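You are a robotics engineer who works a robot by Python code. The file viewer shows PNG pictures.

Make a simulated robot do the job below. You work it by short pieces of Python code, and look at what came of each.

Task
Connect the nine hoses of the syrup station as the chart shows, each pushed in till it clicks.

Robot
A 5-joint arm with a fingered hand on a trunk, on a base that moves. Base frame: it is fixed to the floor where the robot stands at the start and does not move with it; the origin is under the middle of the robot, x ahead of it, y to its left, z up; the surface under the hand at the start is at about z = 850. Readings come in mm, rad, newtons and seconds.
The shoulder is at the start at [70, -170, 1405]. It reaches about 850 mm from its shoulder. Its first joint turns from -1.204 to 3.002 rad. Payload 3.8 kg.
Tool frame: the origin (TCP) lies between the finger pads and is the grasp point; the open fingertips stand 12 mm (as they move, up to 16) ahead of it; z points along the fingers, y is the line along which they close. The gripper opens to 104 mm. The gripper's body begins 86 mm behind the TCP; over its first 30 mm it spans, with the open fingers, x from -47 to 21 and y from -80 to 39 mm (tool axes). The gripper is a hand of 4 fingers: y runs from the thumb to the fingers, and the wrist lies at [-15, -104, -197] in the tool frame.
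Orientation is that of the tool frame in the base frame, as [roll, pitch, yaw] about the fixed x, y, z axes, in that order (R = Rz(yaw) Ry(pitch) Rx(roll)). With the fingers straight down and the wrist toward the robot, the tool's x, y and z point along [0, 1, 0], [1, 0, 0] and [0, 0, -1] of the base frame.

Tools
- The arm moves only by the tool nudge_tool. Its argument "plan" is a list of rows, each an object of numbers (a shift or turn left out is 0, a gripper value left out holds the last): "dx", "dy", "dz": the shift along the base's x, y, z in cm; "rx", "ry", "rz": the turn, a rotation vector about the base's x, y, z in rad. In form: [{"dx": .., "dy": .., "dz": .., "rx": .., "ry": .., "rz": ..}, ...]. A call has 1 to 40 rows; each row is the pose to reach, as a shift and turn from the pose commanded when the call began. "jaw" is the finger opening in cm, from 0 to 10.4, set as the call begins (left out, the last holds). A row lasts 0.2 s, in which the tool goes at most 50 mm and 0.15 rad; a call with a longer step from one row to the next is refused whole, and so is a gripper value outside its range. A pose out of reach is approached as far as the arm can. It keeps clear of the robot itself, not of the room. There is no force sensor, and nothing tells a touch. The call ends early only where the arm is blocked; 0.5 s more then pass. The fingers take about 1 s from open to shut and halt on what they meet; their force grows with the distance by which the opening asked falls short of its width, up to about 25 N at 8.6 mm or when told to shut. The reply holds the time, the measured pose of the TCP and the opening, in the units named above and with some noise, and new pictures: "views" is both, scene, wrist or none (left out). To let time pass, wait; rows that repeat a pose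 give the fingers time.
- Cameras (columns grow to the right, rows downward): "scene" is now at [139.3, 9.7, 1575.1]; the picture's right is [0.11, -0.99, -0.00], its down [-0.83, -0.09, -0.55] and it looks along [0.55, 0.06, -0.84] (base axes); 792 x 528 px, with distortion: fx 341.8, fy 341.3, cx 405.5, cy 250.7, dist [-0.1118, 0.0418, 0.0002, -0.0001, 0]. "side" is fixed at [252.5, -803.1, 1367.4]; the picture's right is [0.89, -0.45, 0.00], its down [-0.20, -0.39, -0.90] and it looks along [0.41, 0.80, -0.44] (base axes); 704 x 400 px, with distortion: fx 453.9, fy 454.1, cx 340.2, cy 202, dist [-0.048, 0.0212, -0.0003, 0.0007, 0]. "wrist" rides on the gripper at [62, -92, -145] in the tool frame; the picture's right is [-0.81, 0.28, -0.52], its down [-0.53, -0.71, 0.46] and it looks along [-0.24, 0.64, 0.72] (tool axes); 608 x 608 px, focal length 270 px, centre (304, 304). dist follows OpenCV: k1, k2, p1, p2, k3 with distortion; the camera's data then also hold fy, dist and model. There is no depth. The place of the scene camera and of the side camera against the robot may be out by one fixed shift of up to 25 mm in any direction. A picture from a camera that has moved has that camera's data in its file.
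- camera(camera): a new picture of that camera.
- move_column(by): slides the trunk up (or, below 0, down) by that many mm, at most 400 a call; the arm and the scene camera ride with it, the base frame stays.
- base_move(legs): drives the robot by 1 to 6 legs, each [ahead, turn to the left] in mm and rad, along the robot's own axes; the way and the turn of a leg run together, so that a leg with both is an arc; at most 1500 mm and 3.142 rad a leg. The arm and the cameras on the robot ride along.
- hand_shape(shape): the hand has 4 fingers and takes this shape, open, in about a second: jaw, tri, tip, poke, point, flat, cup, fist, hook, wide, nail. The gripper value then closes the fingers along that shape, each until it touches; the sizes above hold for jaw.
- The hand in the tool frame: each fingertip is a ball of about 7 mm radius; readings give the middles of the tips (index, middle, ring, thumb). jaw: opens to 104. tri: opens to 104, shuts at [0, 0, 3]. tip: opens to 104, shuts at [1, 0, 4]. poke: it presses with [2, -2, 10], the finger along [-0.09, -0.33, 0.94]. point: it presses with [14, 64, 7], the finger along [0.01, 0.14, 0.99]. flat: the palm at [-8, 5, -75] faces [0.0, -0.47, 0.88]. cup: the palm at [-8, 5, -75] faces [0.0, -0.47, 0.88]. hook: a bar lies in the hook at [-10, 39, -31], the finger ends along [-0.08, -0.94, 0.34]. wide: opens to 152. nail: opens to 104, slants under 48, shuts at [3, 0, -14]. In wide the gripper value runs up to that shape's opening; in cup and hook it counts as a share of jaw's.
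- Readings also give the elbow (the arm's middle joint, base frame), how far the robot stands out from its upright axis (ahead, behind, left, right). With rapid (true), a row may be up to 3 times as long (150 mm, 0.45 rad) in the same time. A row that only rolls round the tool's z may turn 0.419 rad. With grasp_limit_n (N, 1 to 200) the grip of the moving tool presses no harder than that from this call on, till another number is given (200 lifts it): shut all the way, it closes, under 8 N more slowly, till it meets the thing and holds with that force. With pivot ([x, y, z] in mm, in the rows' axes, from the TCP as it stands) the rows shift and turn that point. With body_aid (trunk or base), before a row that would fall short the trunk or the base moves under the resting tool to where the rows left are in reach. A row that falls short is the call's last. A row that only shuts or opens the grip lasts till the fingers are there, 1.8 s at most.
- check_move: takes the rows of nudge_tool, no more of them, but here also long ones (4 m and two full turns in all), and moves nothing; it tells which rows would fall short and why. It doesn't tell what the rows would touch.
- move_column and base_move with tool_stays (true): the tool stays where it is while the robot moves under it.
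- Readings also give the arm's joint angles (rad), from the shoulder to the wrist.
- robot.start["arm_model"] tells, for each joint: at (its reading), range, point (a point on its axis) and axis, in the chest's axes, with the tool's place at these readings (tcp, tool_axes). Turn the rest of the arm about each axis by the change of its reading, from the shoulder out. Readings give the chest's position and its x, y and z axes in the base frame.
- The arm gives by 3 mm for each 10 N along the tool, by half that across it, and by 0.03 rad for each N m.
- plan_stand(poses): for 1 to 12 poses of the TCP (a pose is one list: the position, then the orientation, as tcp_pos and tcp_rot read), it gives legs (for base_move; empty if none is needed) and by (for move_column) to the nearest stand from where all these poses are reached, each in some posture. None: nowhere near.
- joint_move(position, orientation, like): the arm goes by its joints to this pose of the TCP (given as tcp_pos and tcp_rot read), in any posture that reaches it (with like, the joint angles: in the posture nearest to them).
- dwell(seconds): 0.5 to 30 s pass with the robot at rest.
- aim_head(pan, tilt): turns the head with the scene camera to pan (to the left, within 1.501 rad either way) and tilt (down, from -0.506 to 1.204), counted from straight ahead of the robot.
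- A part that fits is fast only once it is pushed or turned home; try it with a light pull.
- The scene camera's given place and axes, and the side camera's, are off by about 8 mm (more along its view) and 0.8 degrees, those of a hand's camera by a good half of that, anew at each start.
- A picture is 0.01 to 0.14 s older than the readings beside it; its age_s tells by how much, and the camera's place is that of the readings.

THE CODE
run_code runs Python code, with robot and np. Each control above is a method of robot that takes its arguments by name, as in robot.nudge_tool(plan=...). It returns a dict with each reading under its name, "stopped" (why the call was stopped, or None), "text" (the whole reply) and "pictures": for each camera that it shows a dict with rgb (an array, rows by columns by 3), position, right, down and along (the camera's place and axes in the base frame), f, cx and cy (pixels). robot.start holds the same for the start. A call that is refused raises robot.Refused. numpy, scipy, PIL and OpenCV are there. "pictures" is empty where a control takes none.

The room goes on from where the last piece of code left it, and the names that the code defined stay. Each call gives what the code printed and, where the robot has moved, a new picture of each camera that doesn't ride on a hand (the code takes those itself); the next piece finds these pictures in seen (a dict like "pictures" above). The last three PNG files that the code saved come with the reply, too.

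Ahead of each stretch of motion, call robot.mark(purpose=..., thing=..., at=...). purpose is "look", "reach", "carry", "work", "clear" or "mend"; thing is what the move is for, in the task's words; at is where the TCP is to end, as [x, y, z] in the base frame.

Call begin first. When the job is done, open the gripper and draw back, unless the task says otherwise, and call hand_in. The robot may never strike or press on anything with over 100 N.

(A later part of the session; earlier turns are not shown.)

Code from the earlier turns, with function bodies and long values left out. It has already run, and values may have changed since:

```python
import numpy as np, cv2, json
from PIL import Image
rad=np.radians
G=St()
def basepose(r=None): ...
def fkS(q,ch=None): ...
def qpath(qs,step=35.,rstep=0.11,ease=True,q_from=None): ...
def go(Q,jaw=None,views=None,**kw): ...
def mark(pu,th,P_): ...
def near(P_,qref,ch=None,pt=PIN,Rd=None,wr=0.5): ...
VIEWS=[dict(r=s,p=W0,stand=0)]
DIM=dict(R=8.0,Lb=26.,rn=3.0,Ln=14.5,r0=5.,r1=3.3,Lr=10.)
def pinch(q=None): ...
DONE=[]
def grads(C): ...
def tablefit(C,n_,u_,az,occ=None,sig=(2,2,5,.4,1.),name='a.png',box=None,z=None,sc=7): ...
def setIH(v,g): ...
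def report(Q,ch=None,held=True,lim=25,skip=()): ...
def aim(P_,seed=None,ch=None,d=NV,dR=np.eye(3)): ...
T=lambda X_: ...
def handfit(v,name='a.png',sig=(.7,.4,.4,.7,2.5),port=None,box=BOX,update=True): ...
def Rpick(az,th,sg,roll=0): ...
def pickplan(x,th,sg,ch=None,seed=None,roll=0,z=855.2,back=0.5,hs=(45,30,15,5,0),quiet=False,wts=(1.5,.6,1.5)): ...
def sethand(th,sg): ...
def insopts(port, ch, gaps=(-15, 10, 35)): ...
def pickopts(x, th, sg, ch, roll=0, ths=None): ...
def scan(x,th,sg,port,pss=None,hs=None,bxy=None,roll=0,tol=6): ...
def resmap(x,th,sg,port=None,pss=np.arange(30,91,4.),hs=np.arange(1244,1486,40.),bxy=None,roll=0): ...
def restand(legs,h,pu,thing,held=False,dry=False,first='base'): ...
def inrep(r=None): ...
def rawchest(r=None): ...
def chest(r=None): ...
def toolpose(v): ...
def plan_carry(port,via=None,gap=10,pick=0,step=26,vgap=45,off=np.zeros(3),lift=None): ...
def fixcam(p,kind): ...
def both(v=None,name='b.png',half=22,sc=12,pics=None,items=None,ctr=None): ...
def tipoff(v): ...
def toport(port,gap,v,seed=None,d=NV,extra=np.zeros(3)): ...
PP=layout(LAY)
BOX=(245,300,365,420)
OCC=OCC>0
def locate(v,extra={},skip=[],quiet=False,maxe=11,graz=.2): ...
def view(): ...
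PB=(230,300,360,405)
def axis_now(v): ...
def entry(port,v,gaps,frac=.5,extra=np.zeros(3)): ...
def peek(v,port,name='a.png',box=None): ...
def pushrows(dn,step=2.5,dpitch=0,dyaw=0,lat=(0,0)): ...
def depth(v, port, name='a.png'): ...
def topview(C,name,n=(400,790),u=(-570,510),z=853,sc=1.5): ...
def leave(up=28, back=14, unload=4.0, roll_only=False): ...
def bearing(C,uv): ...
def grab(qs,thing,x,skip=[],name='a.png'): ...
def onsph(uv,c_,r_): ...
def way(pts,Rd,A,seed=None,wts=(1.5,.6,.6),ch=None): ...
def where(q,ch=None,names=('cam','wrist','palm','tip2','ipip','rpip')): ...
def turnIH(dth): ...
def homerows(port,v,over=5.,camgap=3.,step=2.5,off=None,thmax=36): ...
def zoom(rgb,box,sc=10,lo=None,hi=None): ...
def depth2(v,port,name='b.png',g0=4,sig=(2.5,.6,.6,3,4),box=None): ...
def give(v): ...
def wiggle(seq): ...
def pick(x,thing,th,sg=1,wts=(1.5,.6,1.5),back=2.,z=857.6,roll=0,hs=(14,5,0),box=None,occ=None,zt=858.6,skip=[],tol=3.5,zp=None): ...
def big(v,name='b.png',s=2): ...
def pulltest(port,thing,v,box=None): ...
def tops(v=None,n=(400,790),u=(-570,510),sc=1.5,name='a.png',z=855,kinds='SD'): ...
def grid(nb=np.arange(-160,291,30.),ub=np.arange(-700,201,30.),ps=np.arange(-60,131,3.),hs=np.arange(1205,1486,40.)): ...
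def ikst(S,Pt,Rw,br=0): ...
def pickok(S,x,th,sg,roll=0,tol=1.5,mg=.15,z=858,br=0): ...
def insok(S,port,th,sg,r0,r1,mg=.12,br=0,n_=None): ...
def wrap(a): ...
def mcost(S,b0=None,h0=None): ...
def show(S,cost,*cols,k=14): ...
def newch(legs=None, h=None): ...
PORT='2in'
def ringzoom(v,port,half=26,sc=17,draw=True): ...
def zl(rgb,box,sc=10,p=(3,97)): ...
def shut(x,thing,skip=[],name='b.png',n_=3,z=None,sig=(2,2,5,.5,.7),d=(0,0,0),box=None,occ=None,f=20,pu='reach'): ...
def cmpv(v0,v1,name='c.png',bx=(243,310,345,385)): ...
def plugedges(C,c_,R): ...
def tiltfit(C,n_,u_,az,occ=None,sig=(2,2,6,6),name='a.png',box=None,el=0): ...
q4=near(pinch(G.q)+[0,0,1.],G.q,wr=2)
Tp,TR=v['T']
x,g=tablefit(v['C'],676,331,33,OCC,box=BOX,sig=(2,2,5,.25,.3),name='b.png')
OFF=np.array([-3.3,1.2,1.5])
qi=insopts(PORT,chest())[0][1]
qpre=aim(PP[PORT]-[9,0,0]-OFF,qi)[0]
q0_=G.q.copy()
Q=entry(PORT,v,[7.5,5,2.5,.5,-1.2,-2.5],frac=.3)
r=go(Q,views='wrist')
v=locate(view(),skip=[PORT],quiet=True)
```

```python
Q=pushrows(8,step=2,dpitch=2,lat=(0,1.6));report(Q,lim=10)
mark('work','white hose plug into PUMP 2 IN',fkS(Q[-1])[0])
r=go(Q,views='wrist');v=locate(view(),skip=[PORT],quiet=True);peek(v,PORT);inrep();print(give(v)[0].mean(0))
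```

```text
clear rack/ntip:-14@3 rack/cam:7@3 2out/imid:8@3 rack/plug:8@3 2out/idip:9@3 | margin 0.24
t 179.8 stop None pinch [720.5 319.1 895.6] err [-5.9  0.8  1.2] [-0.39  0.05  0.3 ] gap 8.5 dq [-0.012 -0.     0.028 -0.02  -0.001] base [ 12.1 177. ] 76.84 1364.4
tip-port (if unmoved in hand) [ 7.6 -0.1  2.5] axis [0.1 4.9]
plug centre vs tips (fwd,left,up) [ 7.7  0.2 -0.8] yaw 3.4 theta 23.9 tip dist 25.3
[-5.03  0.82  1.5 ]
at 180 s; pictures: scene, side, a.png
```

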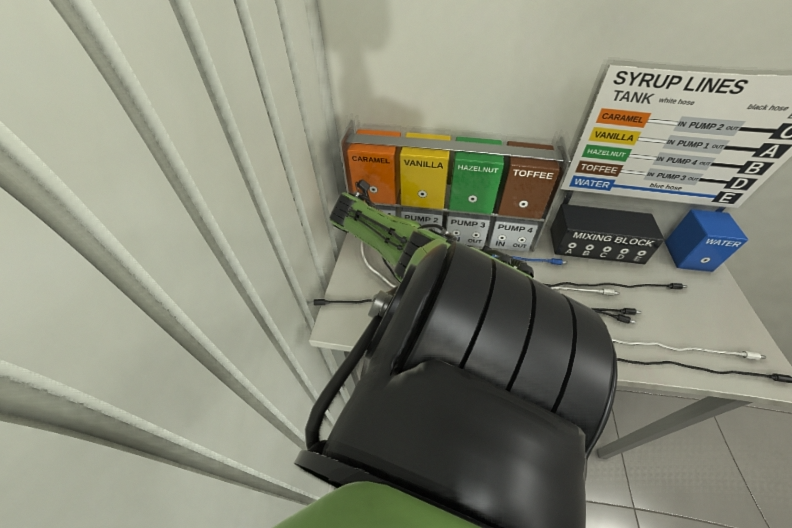

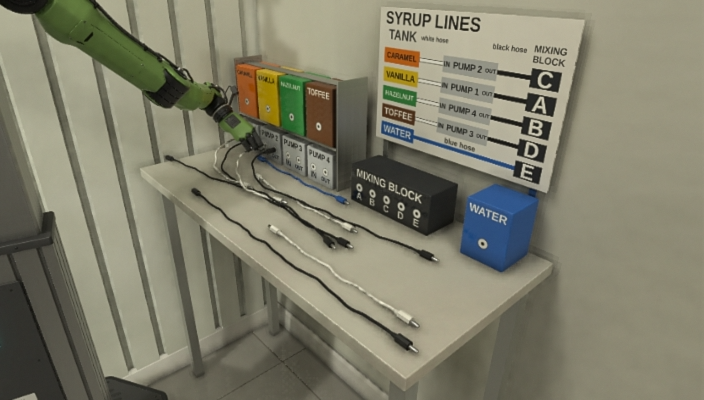

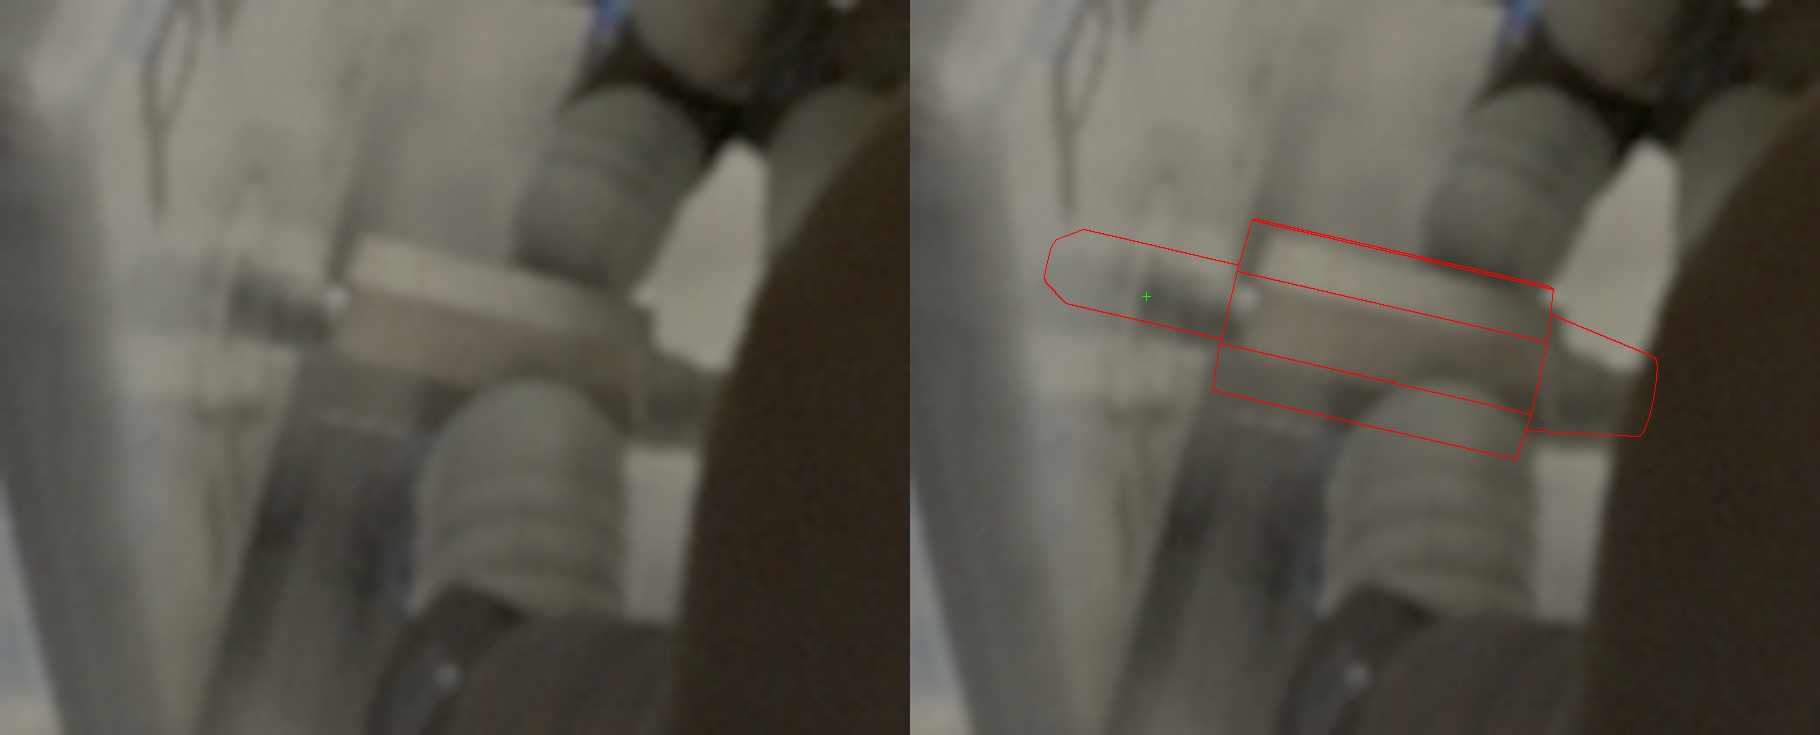

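```python
Q=pushrows(14,step=2.4,dpitch=2.5,lat=(0,1.2));report(Q,lim=10);print(pinch(Q[-1])-pinch(G.q))
mark('work','white hose plug into PUMP 2 IN',fkS(Q[-1])[0])
r=go(list(Q)+[Q[-1]],grasp_limit_n=18,views='wrist');v=locate(view(),skip=[PORT],quiet=True);peek(v,PORT);inrep();print(give(v)[0].mean(0),v['C']['position'])
```

```text
clear rack/ntip:-28@5 rack/plug:-6@5 rack/tip2:-2@5 rack/cam:0@5 rack/ttip:0@5 rack/itip:2@5 2out/imid:6@5 2out/mpip:7@5 rack/idip:7@5 2out/idip:9@5 | margin 0.21
[13.98 -0.05  0.9 ]
t 181.3 stop None pinch [730.4 318.7 897.2] err [-10.1   0.4   1.9] [-0.6   0.09  0.09] gap 9.1 dq [-0.018 -0.003  0.038 -0.031  0.005] base [ 12.1 177. ] 76.84 1364.4
tip-port (if unmoved in hand) [16.5 -0.   4.9] axis [-0.1  7.4]
plug centre vs tips (fwd,left,up) [ 7.3 -0.3 -1.6] yaw -0.2 theta 23.9 tip dist 24.5
[-8.77  1.02  1.51] [ 723.5   404.39 1032.  ]
at 181 s; pictures: scene, side, a.png
```

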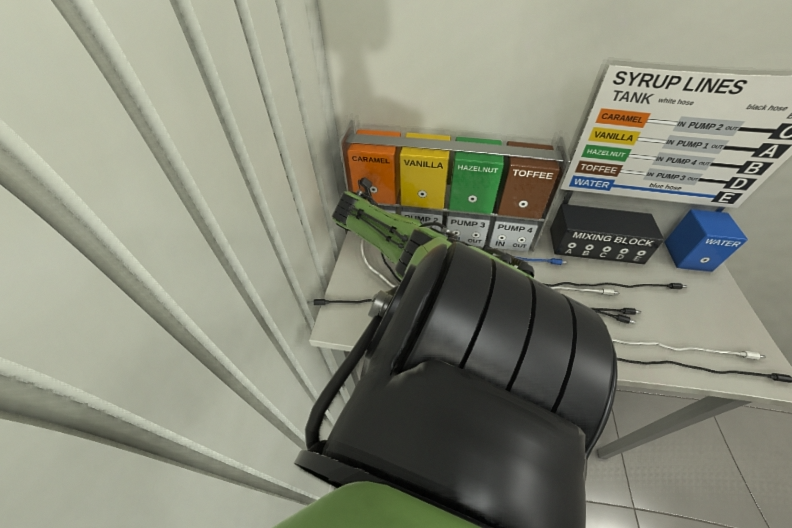

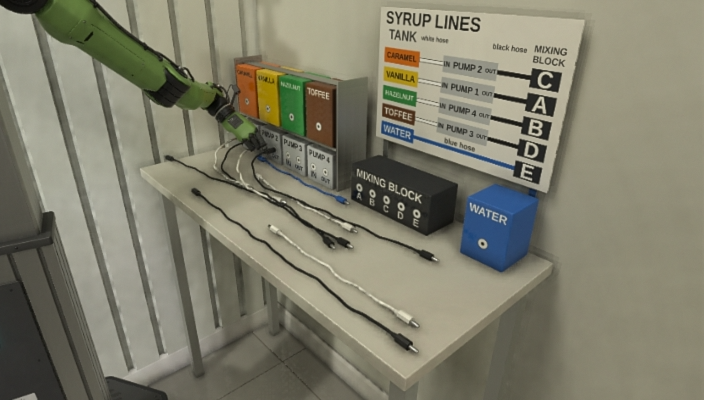

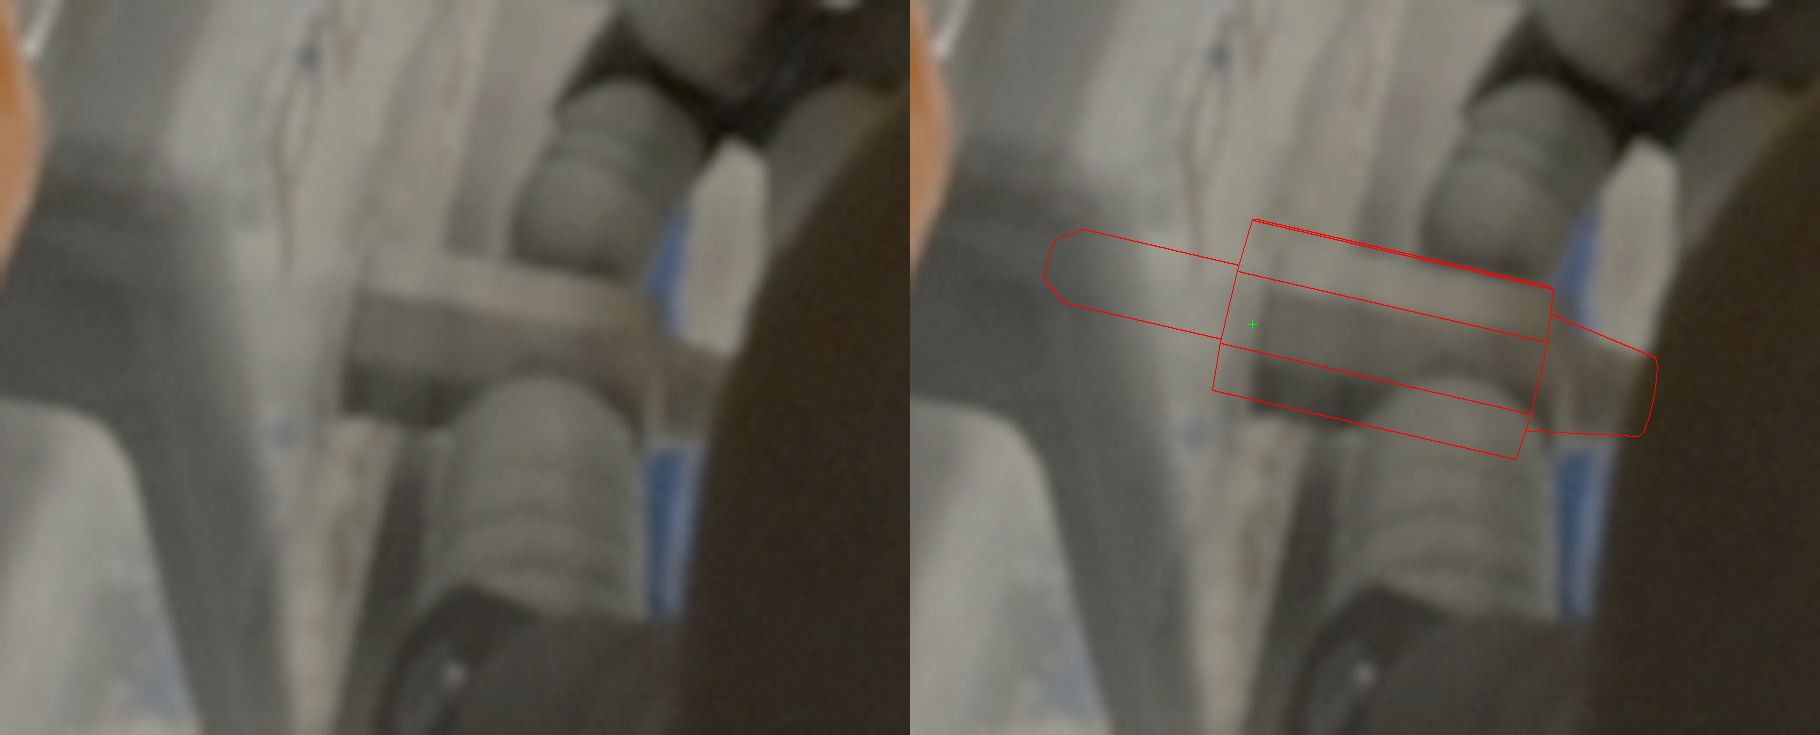

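```python
def pulltest(port,thing,v,box=None,rest=-2.3,lat=(0,0),f=18):
    gv=give(v)[0].mean(0);Q=pushrows(gv[0]-rest-8.3,step=4.5,lat=lat)
    mark('work',thing+': light pull',fkS(Q[-1])[0]);r=go(list(Q),grasp_limit_n=f,views='wrist');v2=locate(view(),skip=[port],quiet=True);print('give',give(v2)[0].mean(0),'hand moved',pinch(v2['q'])+give(v2)[0].mean(0)-pinch(v['q'])-gv)
    bx=box or PB;Image.fromarray(np.hstack([zoom(v['C']['rgb'],bx,7),zoom(v2['C']['rgb'],bx,7)])).save('a.png');return v2
v=pulltest(PORT,'white hose plug in PUMP 2 IN',v,rest=-3.3);big(v)
```

```text
t 182.4 stop None pinch [728.  320.7 897.2] err [1.4 2.6 1.9] [-0.08 -0.24  0.72] gap 8.1 dq [-0.013  0.005  0.026 -0.007 -0.002] base [ 12.1 177. ] 76.84 1364.4
give [0.37 0.88 2.35] hand moved [-4.63 -0.11  0.84]
at 182 s; pictures: scene, side, a.png, b.png
```

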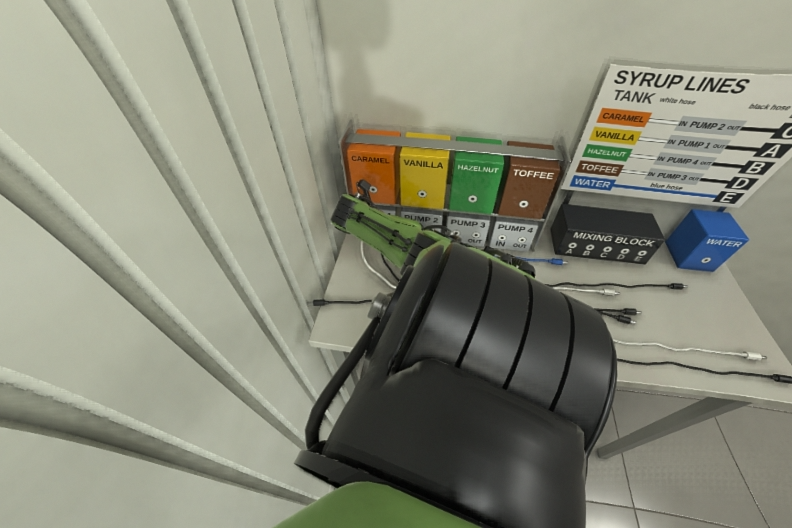

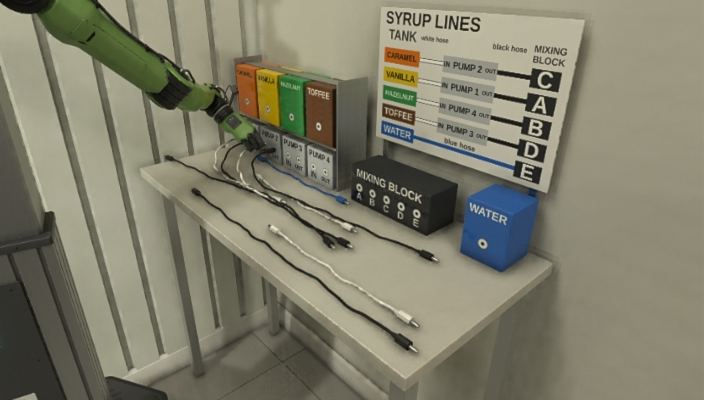

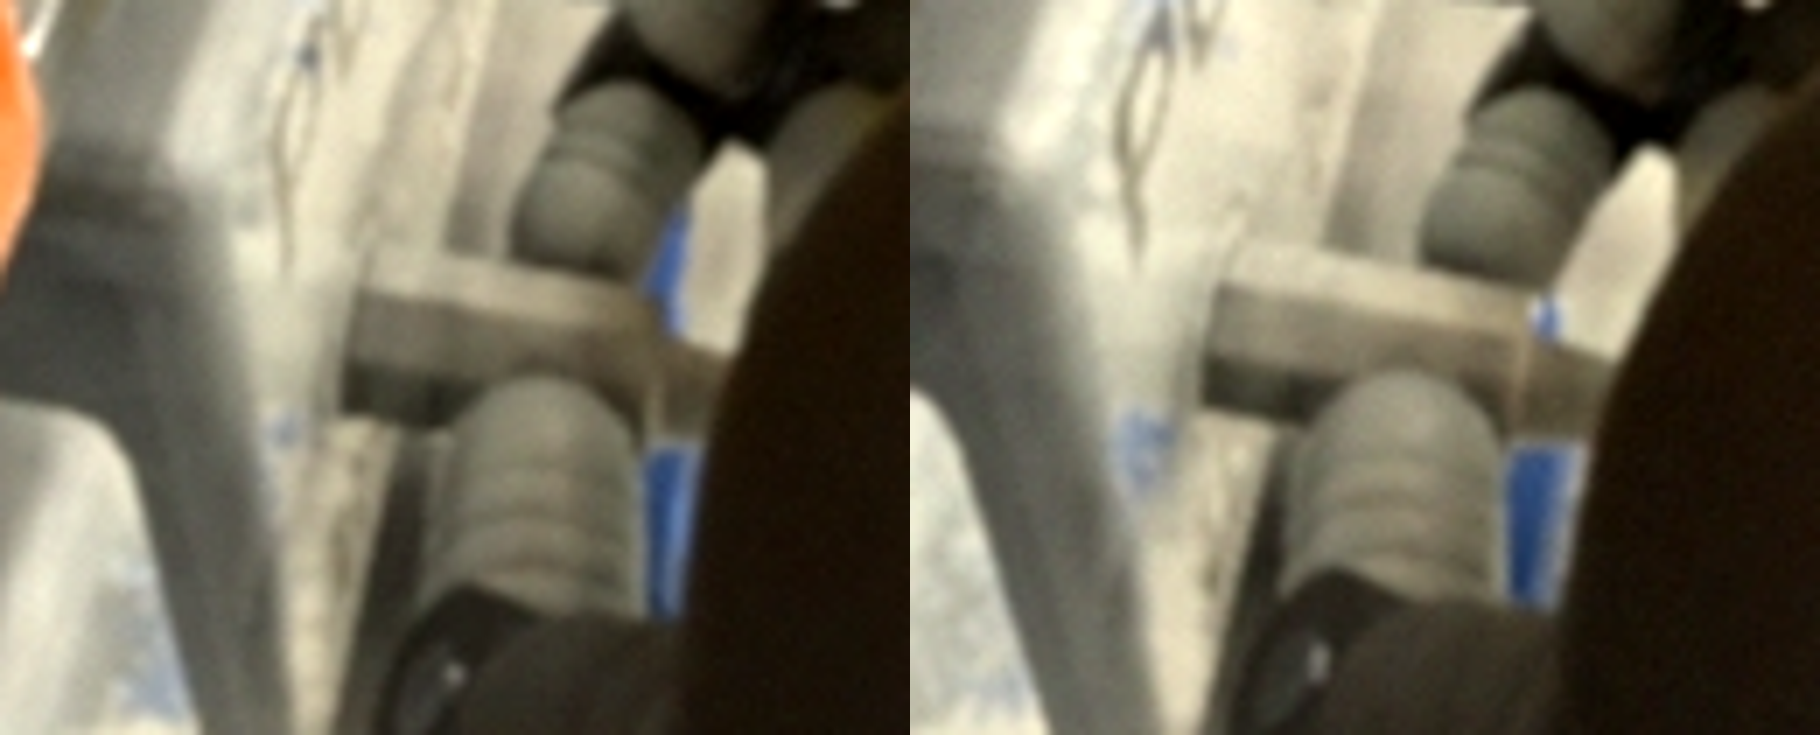

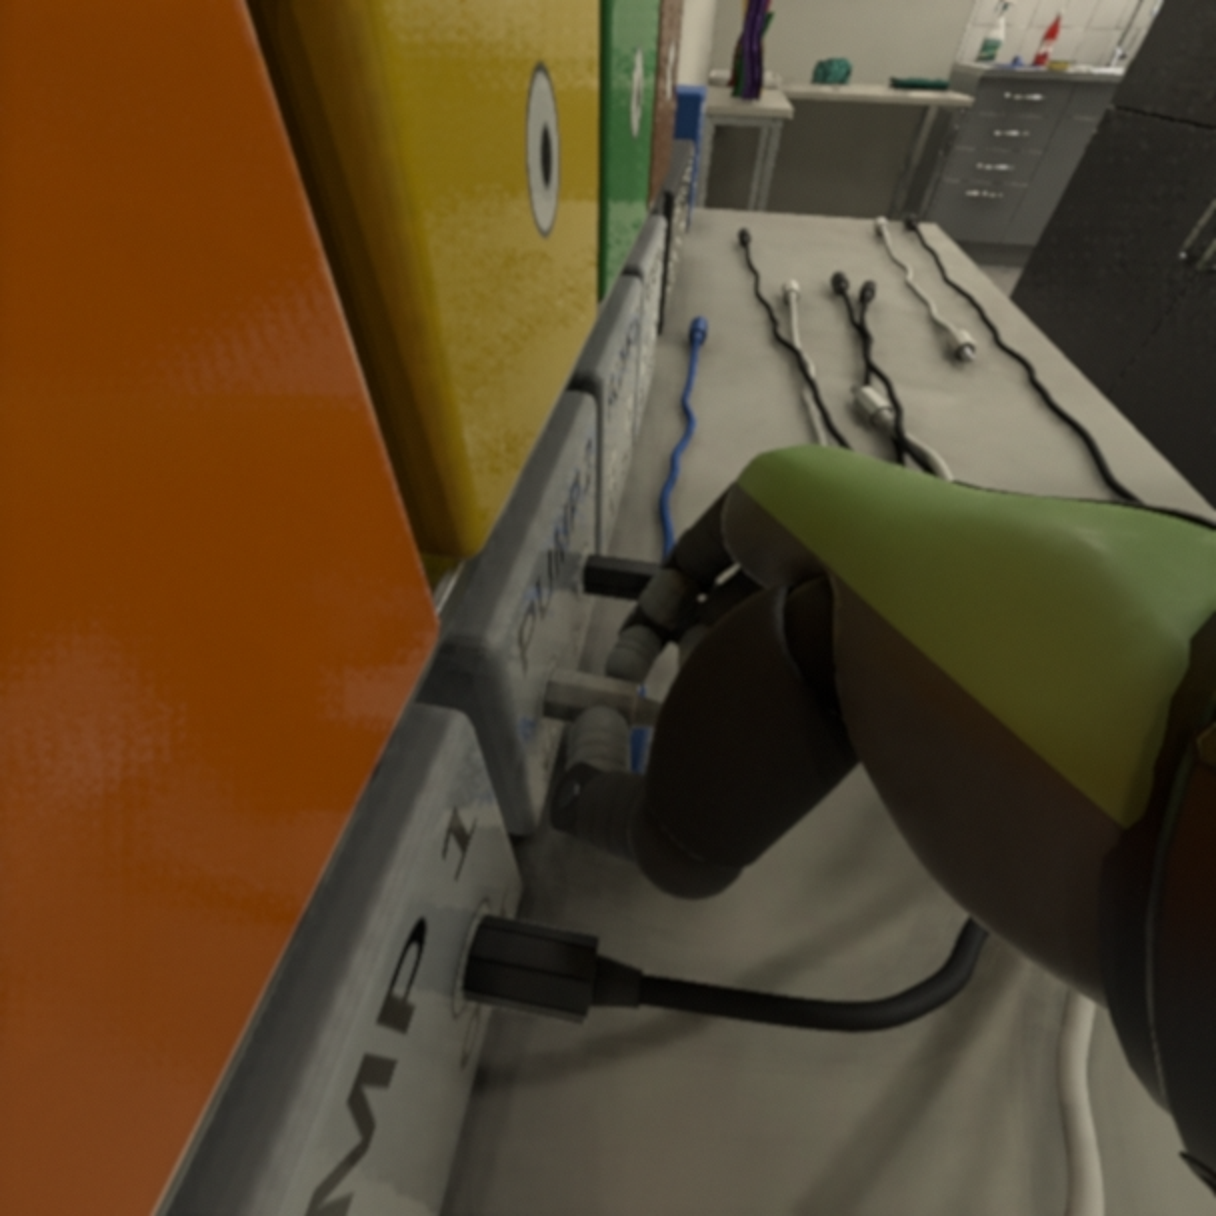

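```python
DONE.append('2in');QL=leave(up=34,back=26,unload=3.5);SV=(G.c.copy(),G.Rp.copy())
L_=[topview(fixcam(seen['side'],'D'),None,n=(500,700),u=(-290,330),sc=2.8,z=856),topview(VIEWS[63]['C'],None,n=(500,700),u=(-290,330),sc=2.8,z=856),topview(v['C'],None,n=(500,700),u=(-290,330),sc=2.8,z=856)]
Image.fromarray(np.vstack(L_)).save('a.png')
b0,h0=basepose()
S=grid(nb=b0[0]+np.arange(-210,271,30.),ub=b0[1]+np.arange(-720,21,30.),ps=np.arange(-45,131,2.5),hs=h0+np.arange(-160,121,40.))
for nm,xx,port in(('W3R',[610,15,-72],'car'),('W2R',[585,160,-88],'van')):
    ok,q,res=pickok(S,xx,50,-1,tol=3);S1=S[ok];q1=q[ok];r1=res[ok];print(nm,len(S1));show(S1,mcost(S1),r1,q1,k=5)
    ok2,ro,qq=insok(S1,port,50,-1,-56,56);print('both',ok2.sum());show(S1[ok2],mcost(S1[ok2]),r1[ok2],ro[ok2],q1[ok2],qq[ok2],k=8)
    ok2,ro,qq=insok(S,port,50,-1,-56,56);S2=S[ok2];print('ins');show(S2,mcost(S2),ro[ok2],qq[ok2],k=4)
```

```text
W3R 2012
n  -18 u   57 psi  80 h 1324 cost  214 0.9 [-0.94  1.07  1.7  -1.48  1.5 ]
n  -18 u   87 psi  70 h 1284 cost  215 -0.5 [-0.93  1.22  1.85 -1.54  1.45]
n  -18 u   57 psi  72 h 1284 cost  226 -1.3 [-0.87  1.19  1.84 -1.58  1.42]
n  -18 u   87 psi  78 h 1324 cost  229 2.6 [-0.97  1.08  1.7  -1.45  1.52]
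n  -18 u   27 psi  80 h 1324 cost  231 2.1 [-0.83  1.03  1.69 -1.53  1.4 ]
both 480
n  -18 u   57 psi  80 h 1324 cost  214 0.9 7.5 [-0.94  1.07  1.7  -1.48  1.5 ] [-0.14  1.22  1.34 -0.39  0.34]
n  -18 u   87 psi  70 h 1284 cost  215 -0.5 -51.5 [-0.93  1.22  1.85 -1.54  1.45] [ 0.82  0.61  1.   -1.45 -1.36]
n  -18 u   57 psi  72 h 1284 cost  226 -1.3 -49.5 [-0.87  1.19  1.84 -1.58  1.42] [ 0.89  0.61  0.87 -1.39 -1.36]
n  -18 u   87 psi  78 h 1324 cost  229 2.6 6.0 [-0.97  1.08  1.7  -1.45  1.52] [-0.21  1.25  1.39 -0.38  0.39]
n  -18 u   27 psi  80 h 1324 cost  231 2.1 -52.5 [-0.83  1.03  1.69 -1.53  1.4 ] [ 0.84  0.71  0.71 -1.25 -1.28]
n  -18 u   57 psi  70 h 1284 cost  243 3.0 -46.3 [-0.76  1.12  1.84 -1.59  1.28] [ 0.85  0.6   0.97 -1.35 -1.29]
n  -18 u   27 psi  82 h 1324 cost  248 -0.9 -55.8 [-0.9   1.07  1.69 -1.51  1.49] [ 0.78  0.78  0.75 -1.27 -1.24]
n  -18 u  117 psi  68 h 1284 cost  261 0.3 -53.4 [-0.98  1.26  1.85 -1.5   1.49] [ 0.76  0.61  1.1  -1.49 -1.37]
ins
n   12 u  177 psi  78 h 1404 cost   21 -13.7 [-0.58  1.34  1.5  -0.47  0.47]
n   12 u  177 psi  75 h 1404 cost   29 -8.7 [-0.39  1.22  1.49 -0.5   0.24]
n   12 u  177 psi  78 h 1444 cost   37 -11.0 [-0.38  1.12  1.38 -0.44  0.19]
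n   12 u  177 psi  75 h 1444 cost   45 -7.1 [-0.33  1.06  1.36 -0.34  0.17]
W2R 1020
n   12 u  177 psi  78 h 1324 cost   21 1.0 [-0.64  0.89  1.75 -1.83  1.35]
n   12 u  177 psi  82 h 1364 cost   40 1.7 [-0.66  0.82  1.6  -1.72  1.41]
n   12 u  177 psi  85 h 1364 cost   57 -1.8 [-0.72  0.85  1.59 -1.7   1.47]
n   12 u  177 psi  88 h 1404 cost   90 3.0 [-0.65  0.74  1.42 -1.6   1.46]
n   12 u  177 psi  90 h 1404 cost  108 0.1 [-0.7   0.75  1.41 -1.58  1.51]
both 1
n  252 u -183 psi 123 h 1484 cost  856 2.8 -16.5 [ 0.06  0.47  0.66 -1.76  1.58] [-1.01  1.32  1.58 -0.95  1.14]
ins
n   12 u  177 psi  78 h 1484 cost   53 -28.3 [-0.7   1.22  1.38 -0.44  0.25]
n   12 u  177 psi  75 h 1484 cost   61 -24.7 [-0.57  1.16  1.38 -0.47  0.1 ]
n   12 u  177 psi  80 h 1484 cost   70 -31.6 [-0.83  1.27  1.38 -0.42  0.4 ]
n   12 u  177 psi  72 h 1484 cost   78 -20.7 [-0.54  1.12  1.37 -0.37  0.12]
at 182 s; pictures: a.png
```

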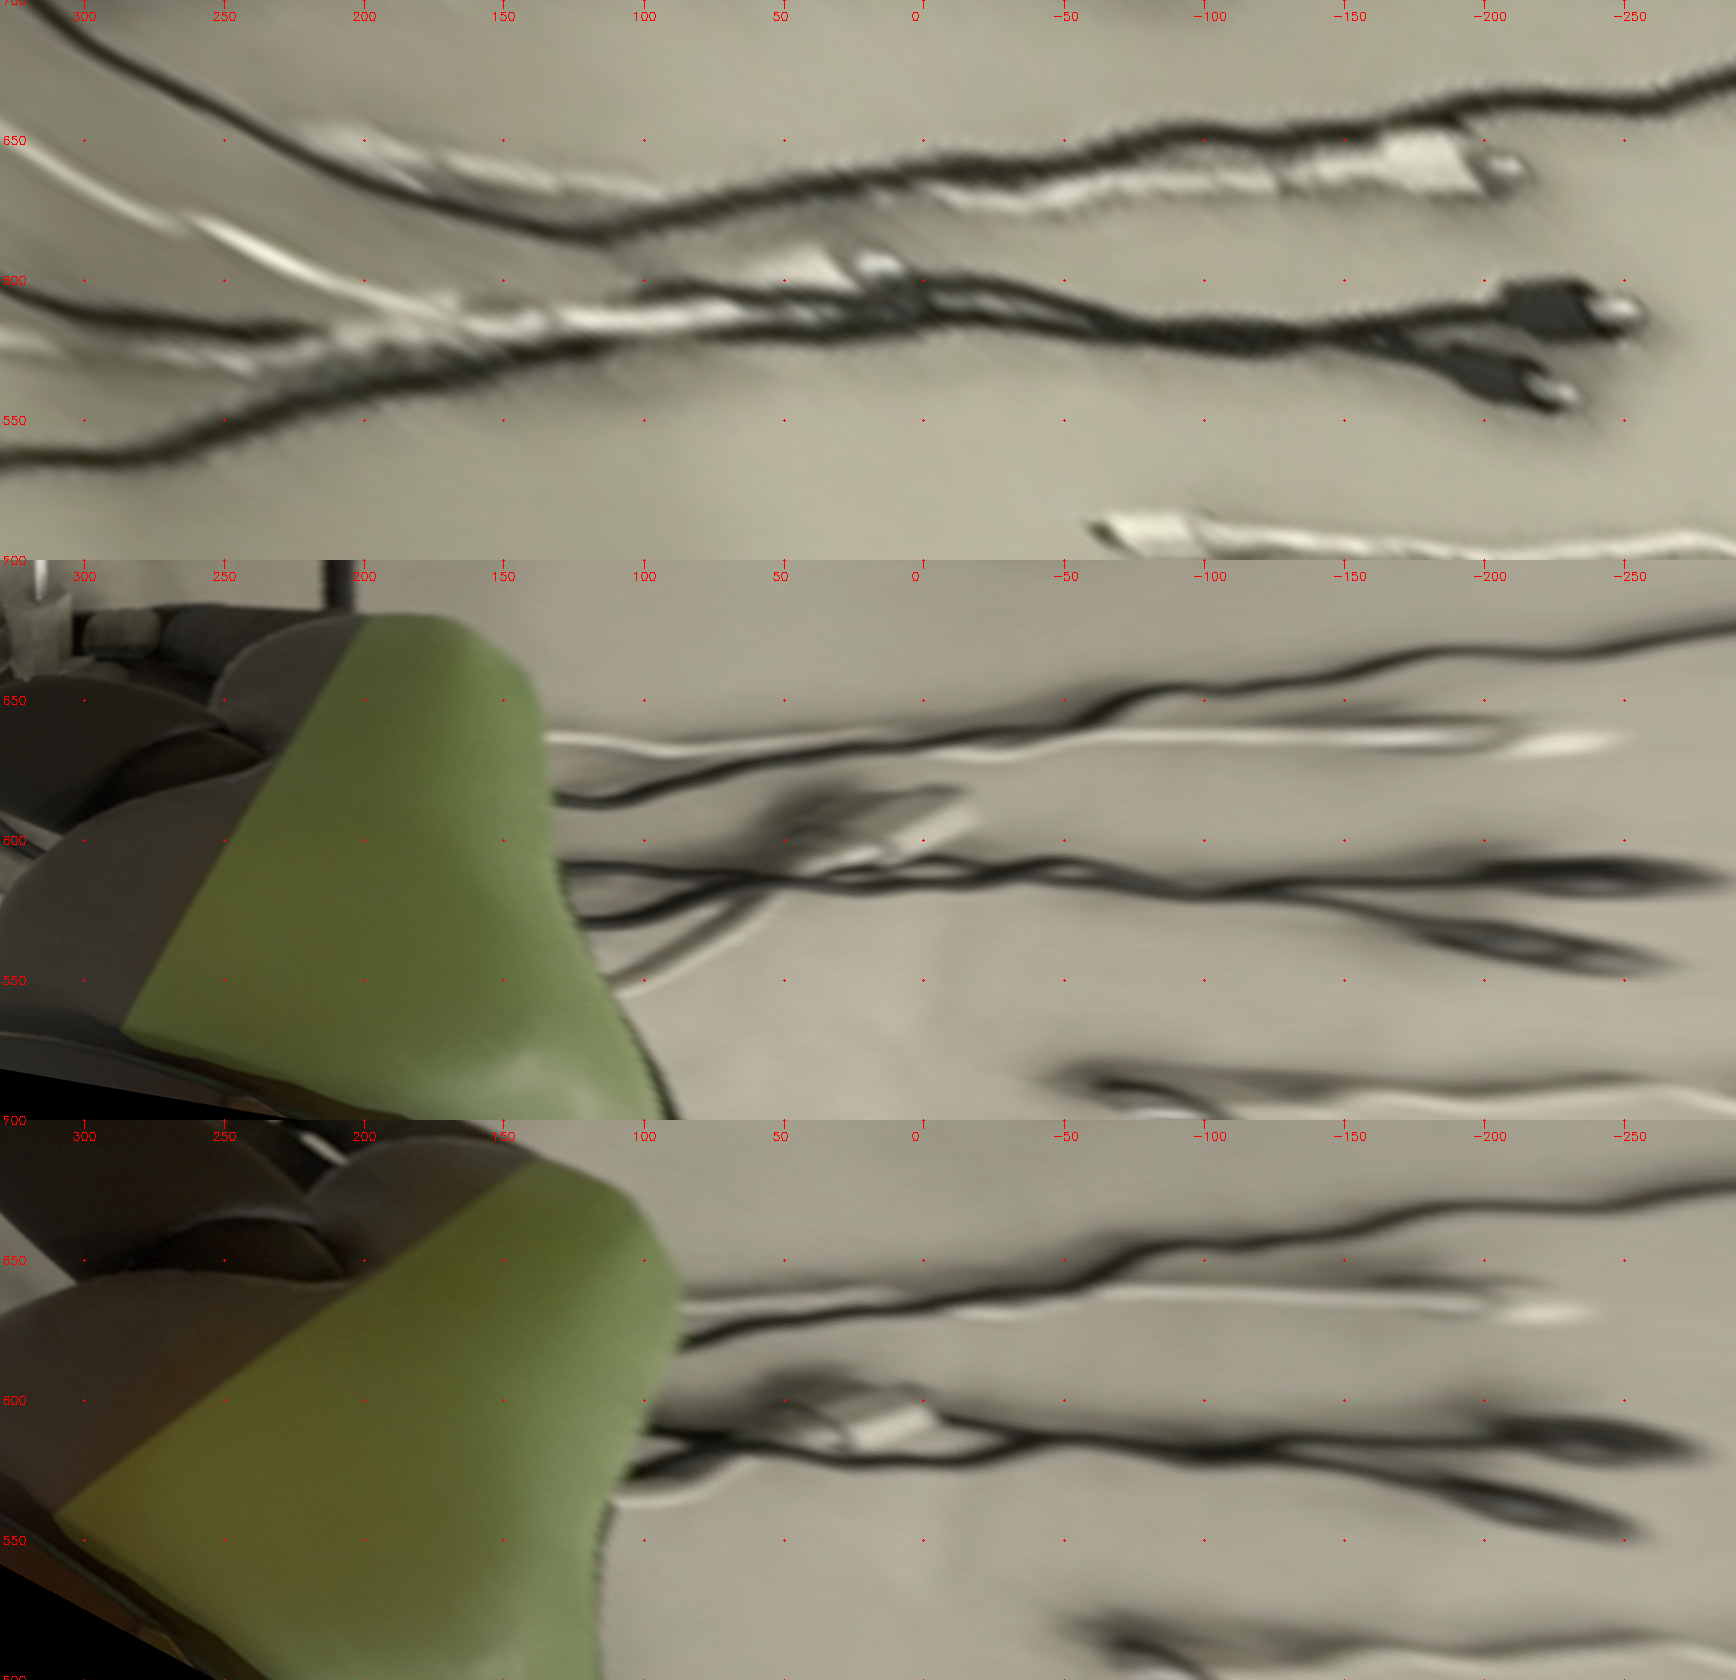

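```python
xK3=np.array([564,-210,-102.])
def line_stands(Ls,dps,dhs,b=None,h=None):
    if b is None: b,h=basepose()
    return np.array([[b[0]+L*np.cos(b[2]),b[1]+L*np.sin(b[2]),b[2]+rad(d),h+dh] for L in Ls for d in dps for dh in dhs])
S=line_stands(np.arange(-520,1,20.),np.arange(-60,31,2.5),np.arange(-160,121,40.))
for th,sg,az in((50,-1,-102),(30,-1,-102),(10,-1,-102),(15,1,78)):
    ok,q,res=pickok(S,[xK3[0],xK3[1],az],th,sg,tol=3);S1=S[ok];print(th,sg,len(S1));show(S1,mcost(S1),res[ok],q[ok],k=5)
print('W3R');ok,q,res=pickok(S,[598,37,-70],50,-1,tol=3);S1=S[ok];q1=q[ok];r1=res[ok];ok2,ro,qq=insok(S1,'car',50,-1,-40,40);show(S1[ok2],mcost(S1[ok2]),r1[ok2],ro[ok2],q1[ok2],qq[ok2],k=8)
```

```text
50 -1 270
n   12 u  177 psi  77 h 1404 cost   16 1.5 [-0.98  0.7   0.98 -0.95  1.71]
n   12 u  177 psi  79 h 1404 cost   33 1.0 [-1.    0.67  0.94 -0.92  1.73]
n   12 u  177 psi  74 h 1404 cost   33 2.0 [-0.97  0.73  1.01 -0.98  1.68]
n   12 u  177 psi  72 h 1404 cost   51 2.7 [-0.95  0.75  1.05 -1.    1.64]
n    8 u  158 psi  77 h 1404 cost   76 0.3 [-0.98  0.72  1.03 -1.    1.7 ]
30 -1 455
n   -2 u  119 psi  77 h 1444 cost  132 2.8 [-0.96  0.71  0.99 -0.71  1.91]
n   -2 u  119 psi  74 h 1444 cost  149 3.0 [-0.95  0.73  1.02 -0.74  1.88]
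n   -2 u  119 psi  79 h 1444 cost  149 2.7 [-0.98  0.68  0.95 -0.68  1.94]
n   -6 u   99 psi  77 h 1444 cost  152 1.7 [-0.96  0.73  1.04 -0.76  1.91]
n   -2 u  119 psi  82 h 1444 cost  167 2.6 [-0.99  0.65  0.91 -0.65  1.97]
10 -1 695
n   12 u  177 psi  42 h 1404 cost  260 2.7 [-0.82  1.03  1.3  -0.53  1.74]
n   12 u  177 psi  39 h 1364 cost  262 2.1 [-0.99  1.22  1.47 -0.61  1.95]
n  -33 u  -18 psi  77 h 1444 cost  272 2.1 [-0.98  0.83  1.23 -0.7   2.19]
n   12 u  177 psi  39 h 1404 cost  278 1.6 [-0.75  1.01  1.31 -0.55  1.66]
n   12 u  177 psi  37 h 1364 cost  279 0.3 [-0.89  1.19  1.47 -0.63  1.84]
15 1 882
n   12 u  177 psi  42 h 1444 cost  276 2.0 [-0.6   0.86  0.81  0.18  1.77]
n   12 u  177 psi  39 h 1444 cost  294 -0.1 [-0.55  0.87  0.83  0.15  1.72]
n   12 u  177 psi  37 h 1404 cost  295 2.3 [-0.72  1.    1.09  0.02  1.87]
n    8 u  158 psi  49 h 1484 cost  300 0.7 [-0.36  0.73  0.28  0.45  1.66]
n   12 u  177 psi  37 h 1444 cost  311 -2.4 [-0.5   0.87  0.85  0.12  1.67]
W3R
n   -6 u   99 psi  72 h 1284 cost  187 1.3 13.6 [-0.99  1.21  1.92 -1.59  1.5 ] [-0.11  1.21  1.52 -0.4   0.37]
n  -11 u   80 psi  74 h 1284 cost  189 -1.2 13.0 [-0.99  1.23  1.91 -1.6   1.53] [-0.12  1.23  1.48 -0.39  0.4 ]
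n  -11 u   80 psi  72 h 1284 cost  207 2.7 18.4 [-0.88  1.15  1.91 -1.61  1.39] [-0.03  1.11  1.45 -0.31  0.34]
n  -15 u   60 psi  74 h 1284 cost  209 0.2 17.8 [-0.89  1.17  1.89 -1.62  1.42] [-0.03  1.13  1.4  -0.3   0.36]
n  -20 u   41 psi  77 h 1284 cost  212 -2.4 17.3 [-0.89  1.19  1.87 -1.62  1.45] [-0.03  1.14  1.35 -0.28  0.39]
n  -20 u   41 psi  74 h 1284 cost  229 2.0 21.8 [-0.78  1.11  1.86 -1.64  1.32] [ 0.1   1.04  1.34 -0.3   0.24]
n  -20 u   41 psi  82 h 1324 cost  231 2.6 7.7 [-0.88  1.03  1.73 -1.54  1.44] [-0.13  1.22  1.3  -0.38  0.34]
n  -24 u   21 psi  77 h 1284 cost  232 -0.5 21.3 [-0.79  1.13  1.84 -1.64  1.34] [ 0.11  1.06  1.28 -0.28  0.25]
at 182 s; pictures: none, as the robot has not moved
```

```python
import time
names=['fkS','ikr','margin','mkch','basepose','rawchest','newch','pinch','solve','near','aim','Rpick','sethand','pickplan','insopts','grid','line_stands','pickok','insok','mcost','show','qpath','chk','report','clear','where','go','mark','restand','plan_carry','entry','homerows','turnIH','pushrows','wiggle','pulltest','leave','pick','shut','give','view','locate','tablefit','tiltfit','setIH','handfit','inrep','peek','depth2','ringzoom','cmpv','zoom','zl','big','overlay','both','fixcam','topview','tops','onz','proj']
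seen={k:robot.camera(camera=k)['pictures'][k] for k in('scene','side')}
tops(name='t0.png')
Image.fromarray(seen['side']['rgb']).resize((1408,800),Image.BICUBIC).save('t1.png')
Image.fromarray(seen['scene']['rgb']).resize((1584,1056),Image.BICUBIC).save('t2.png')
```

```text
at 182 s; pictures: t0.png, t1.png, t2.png
```

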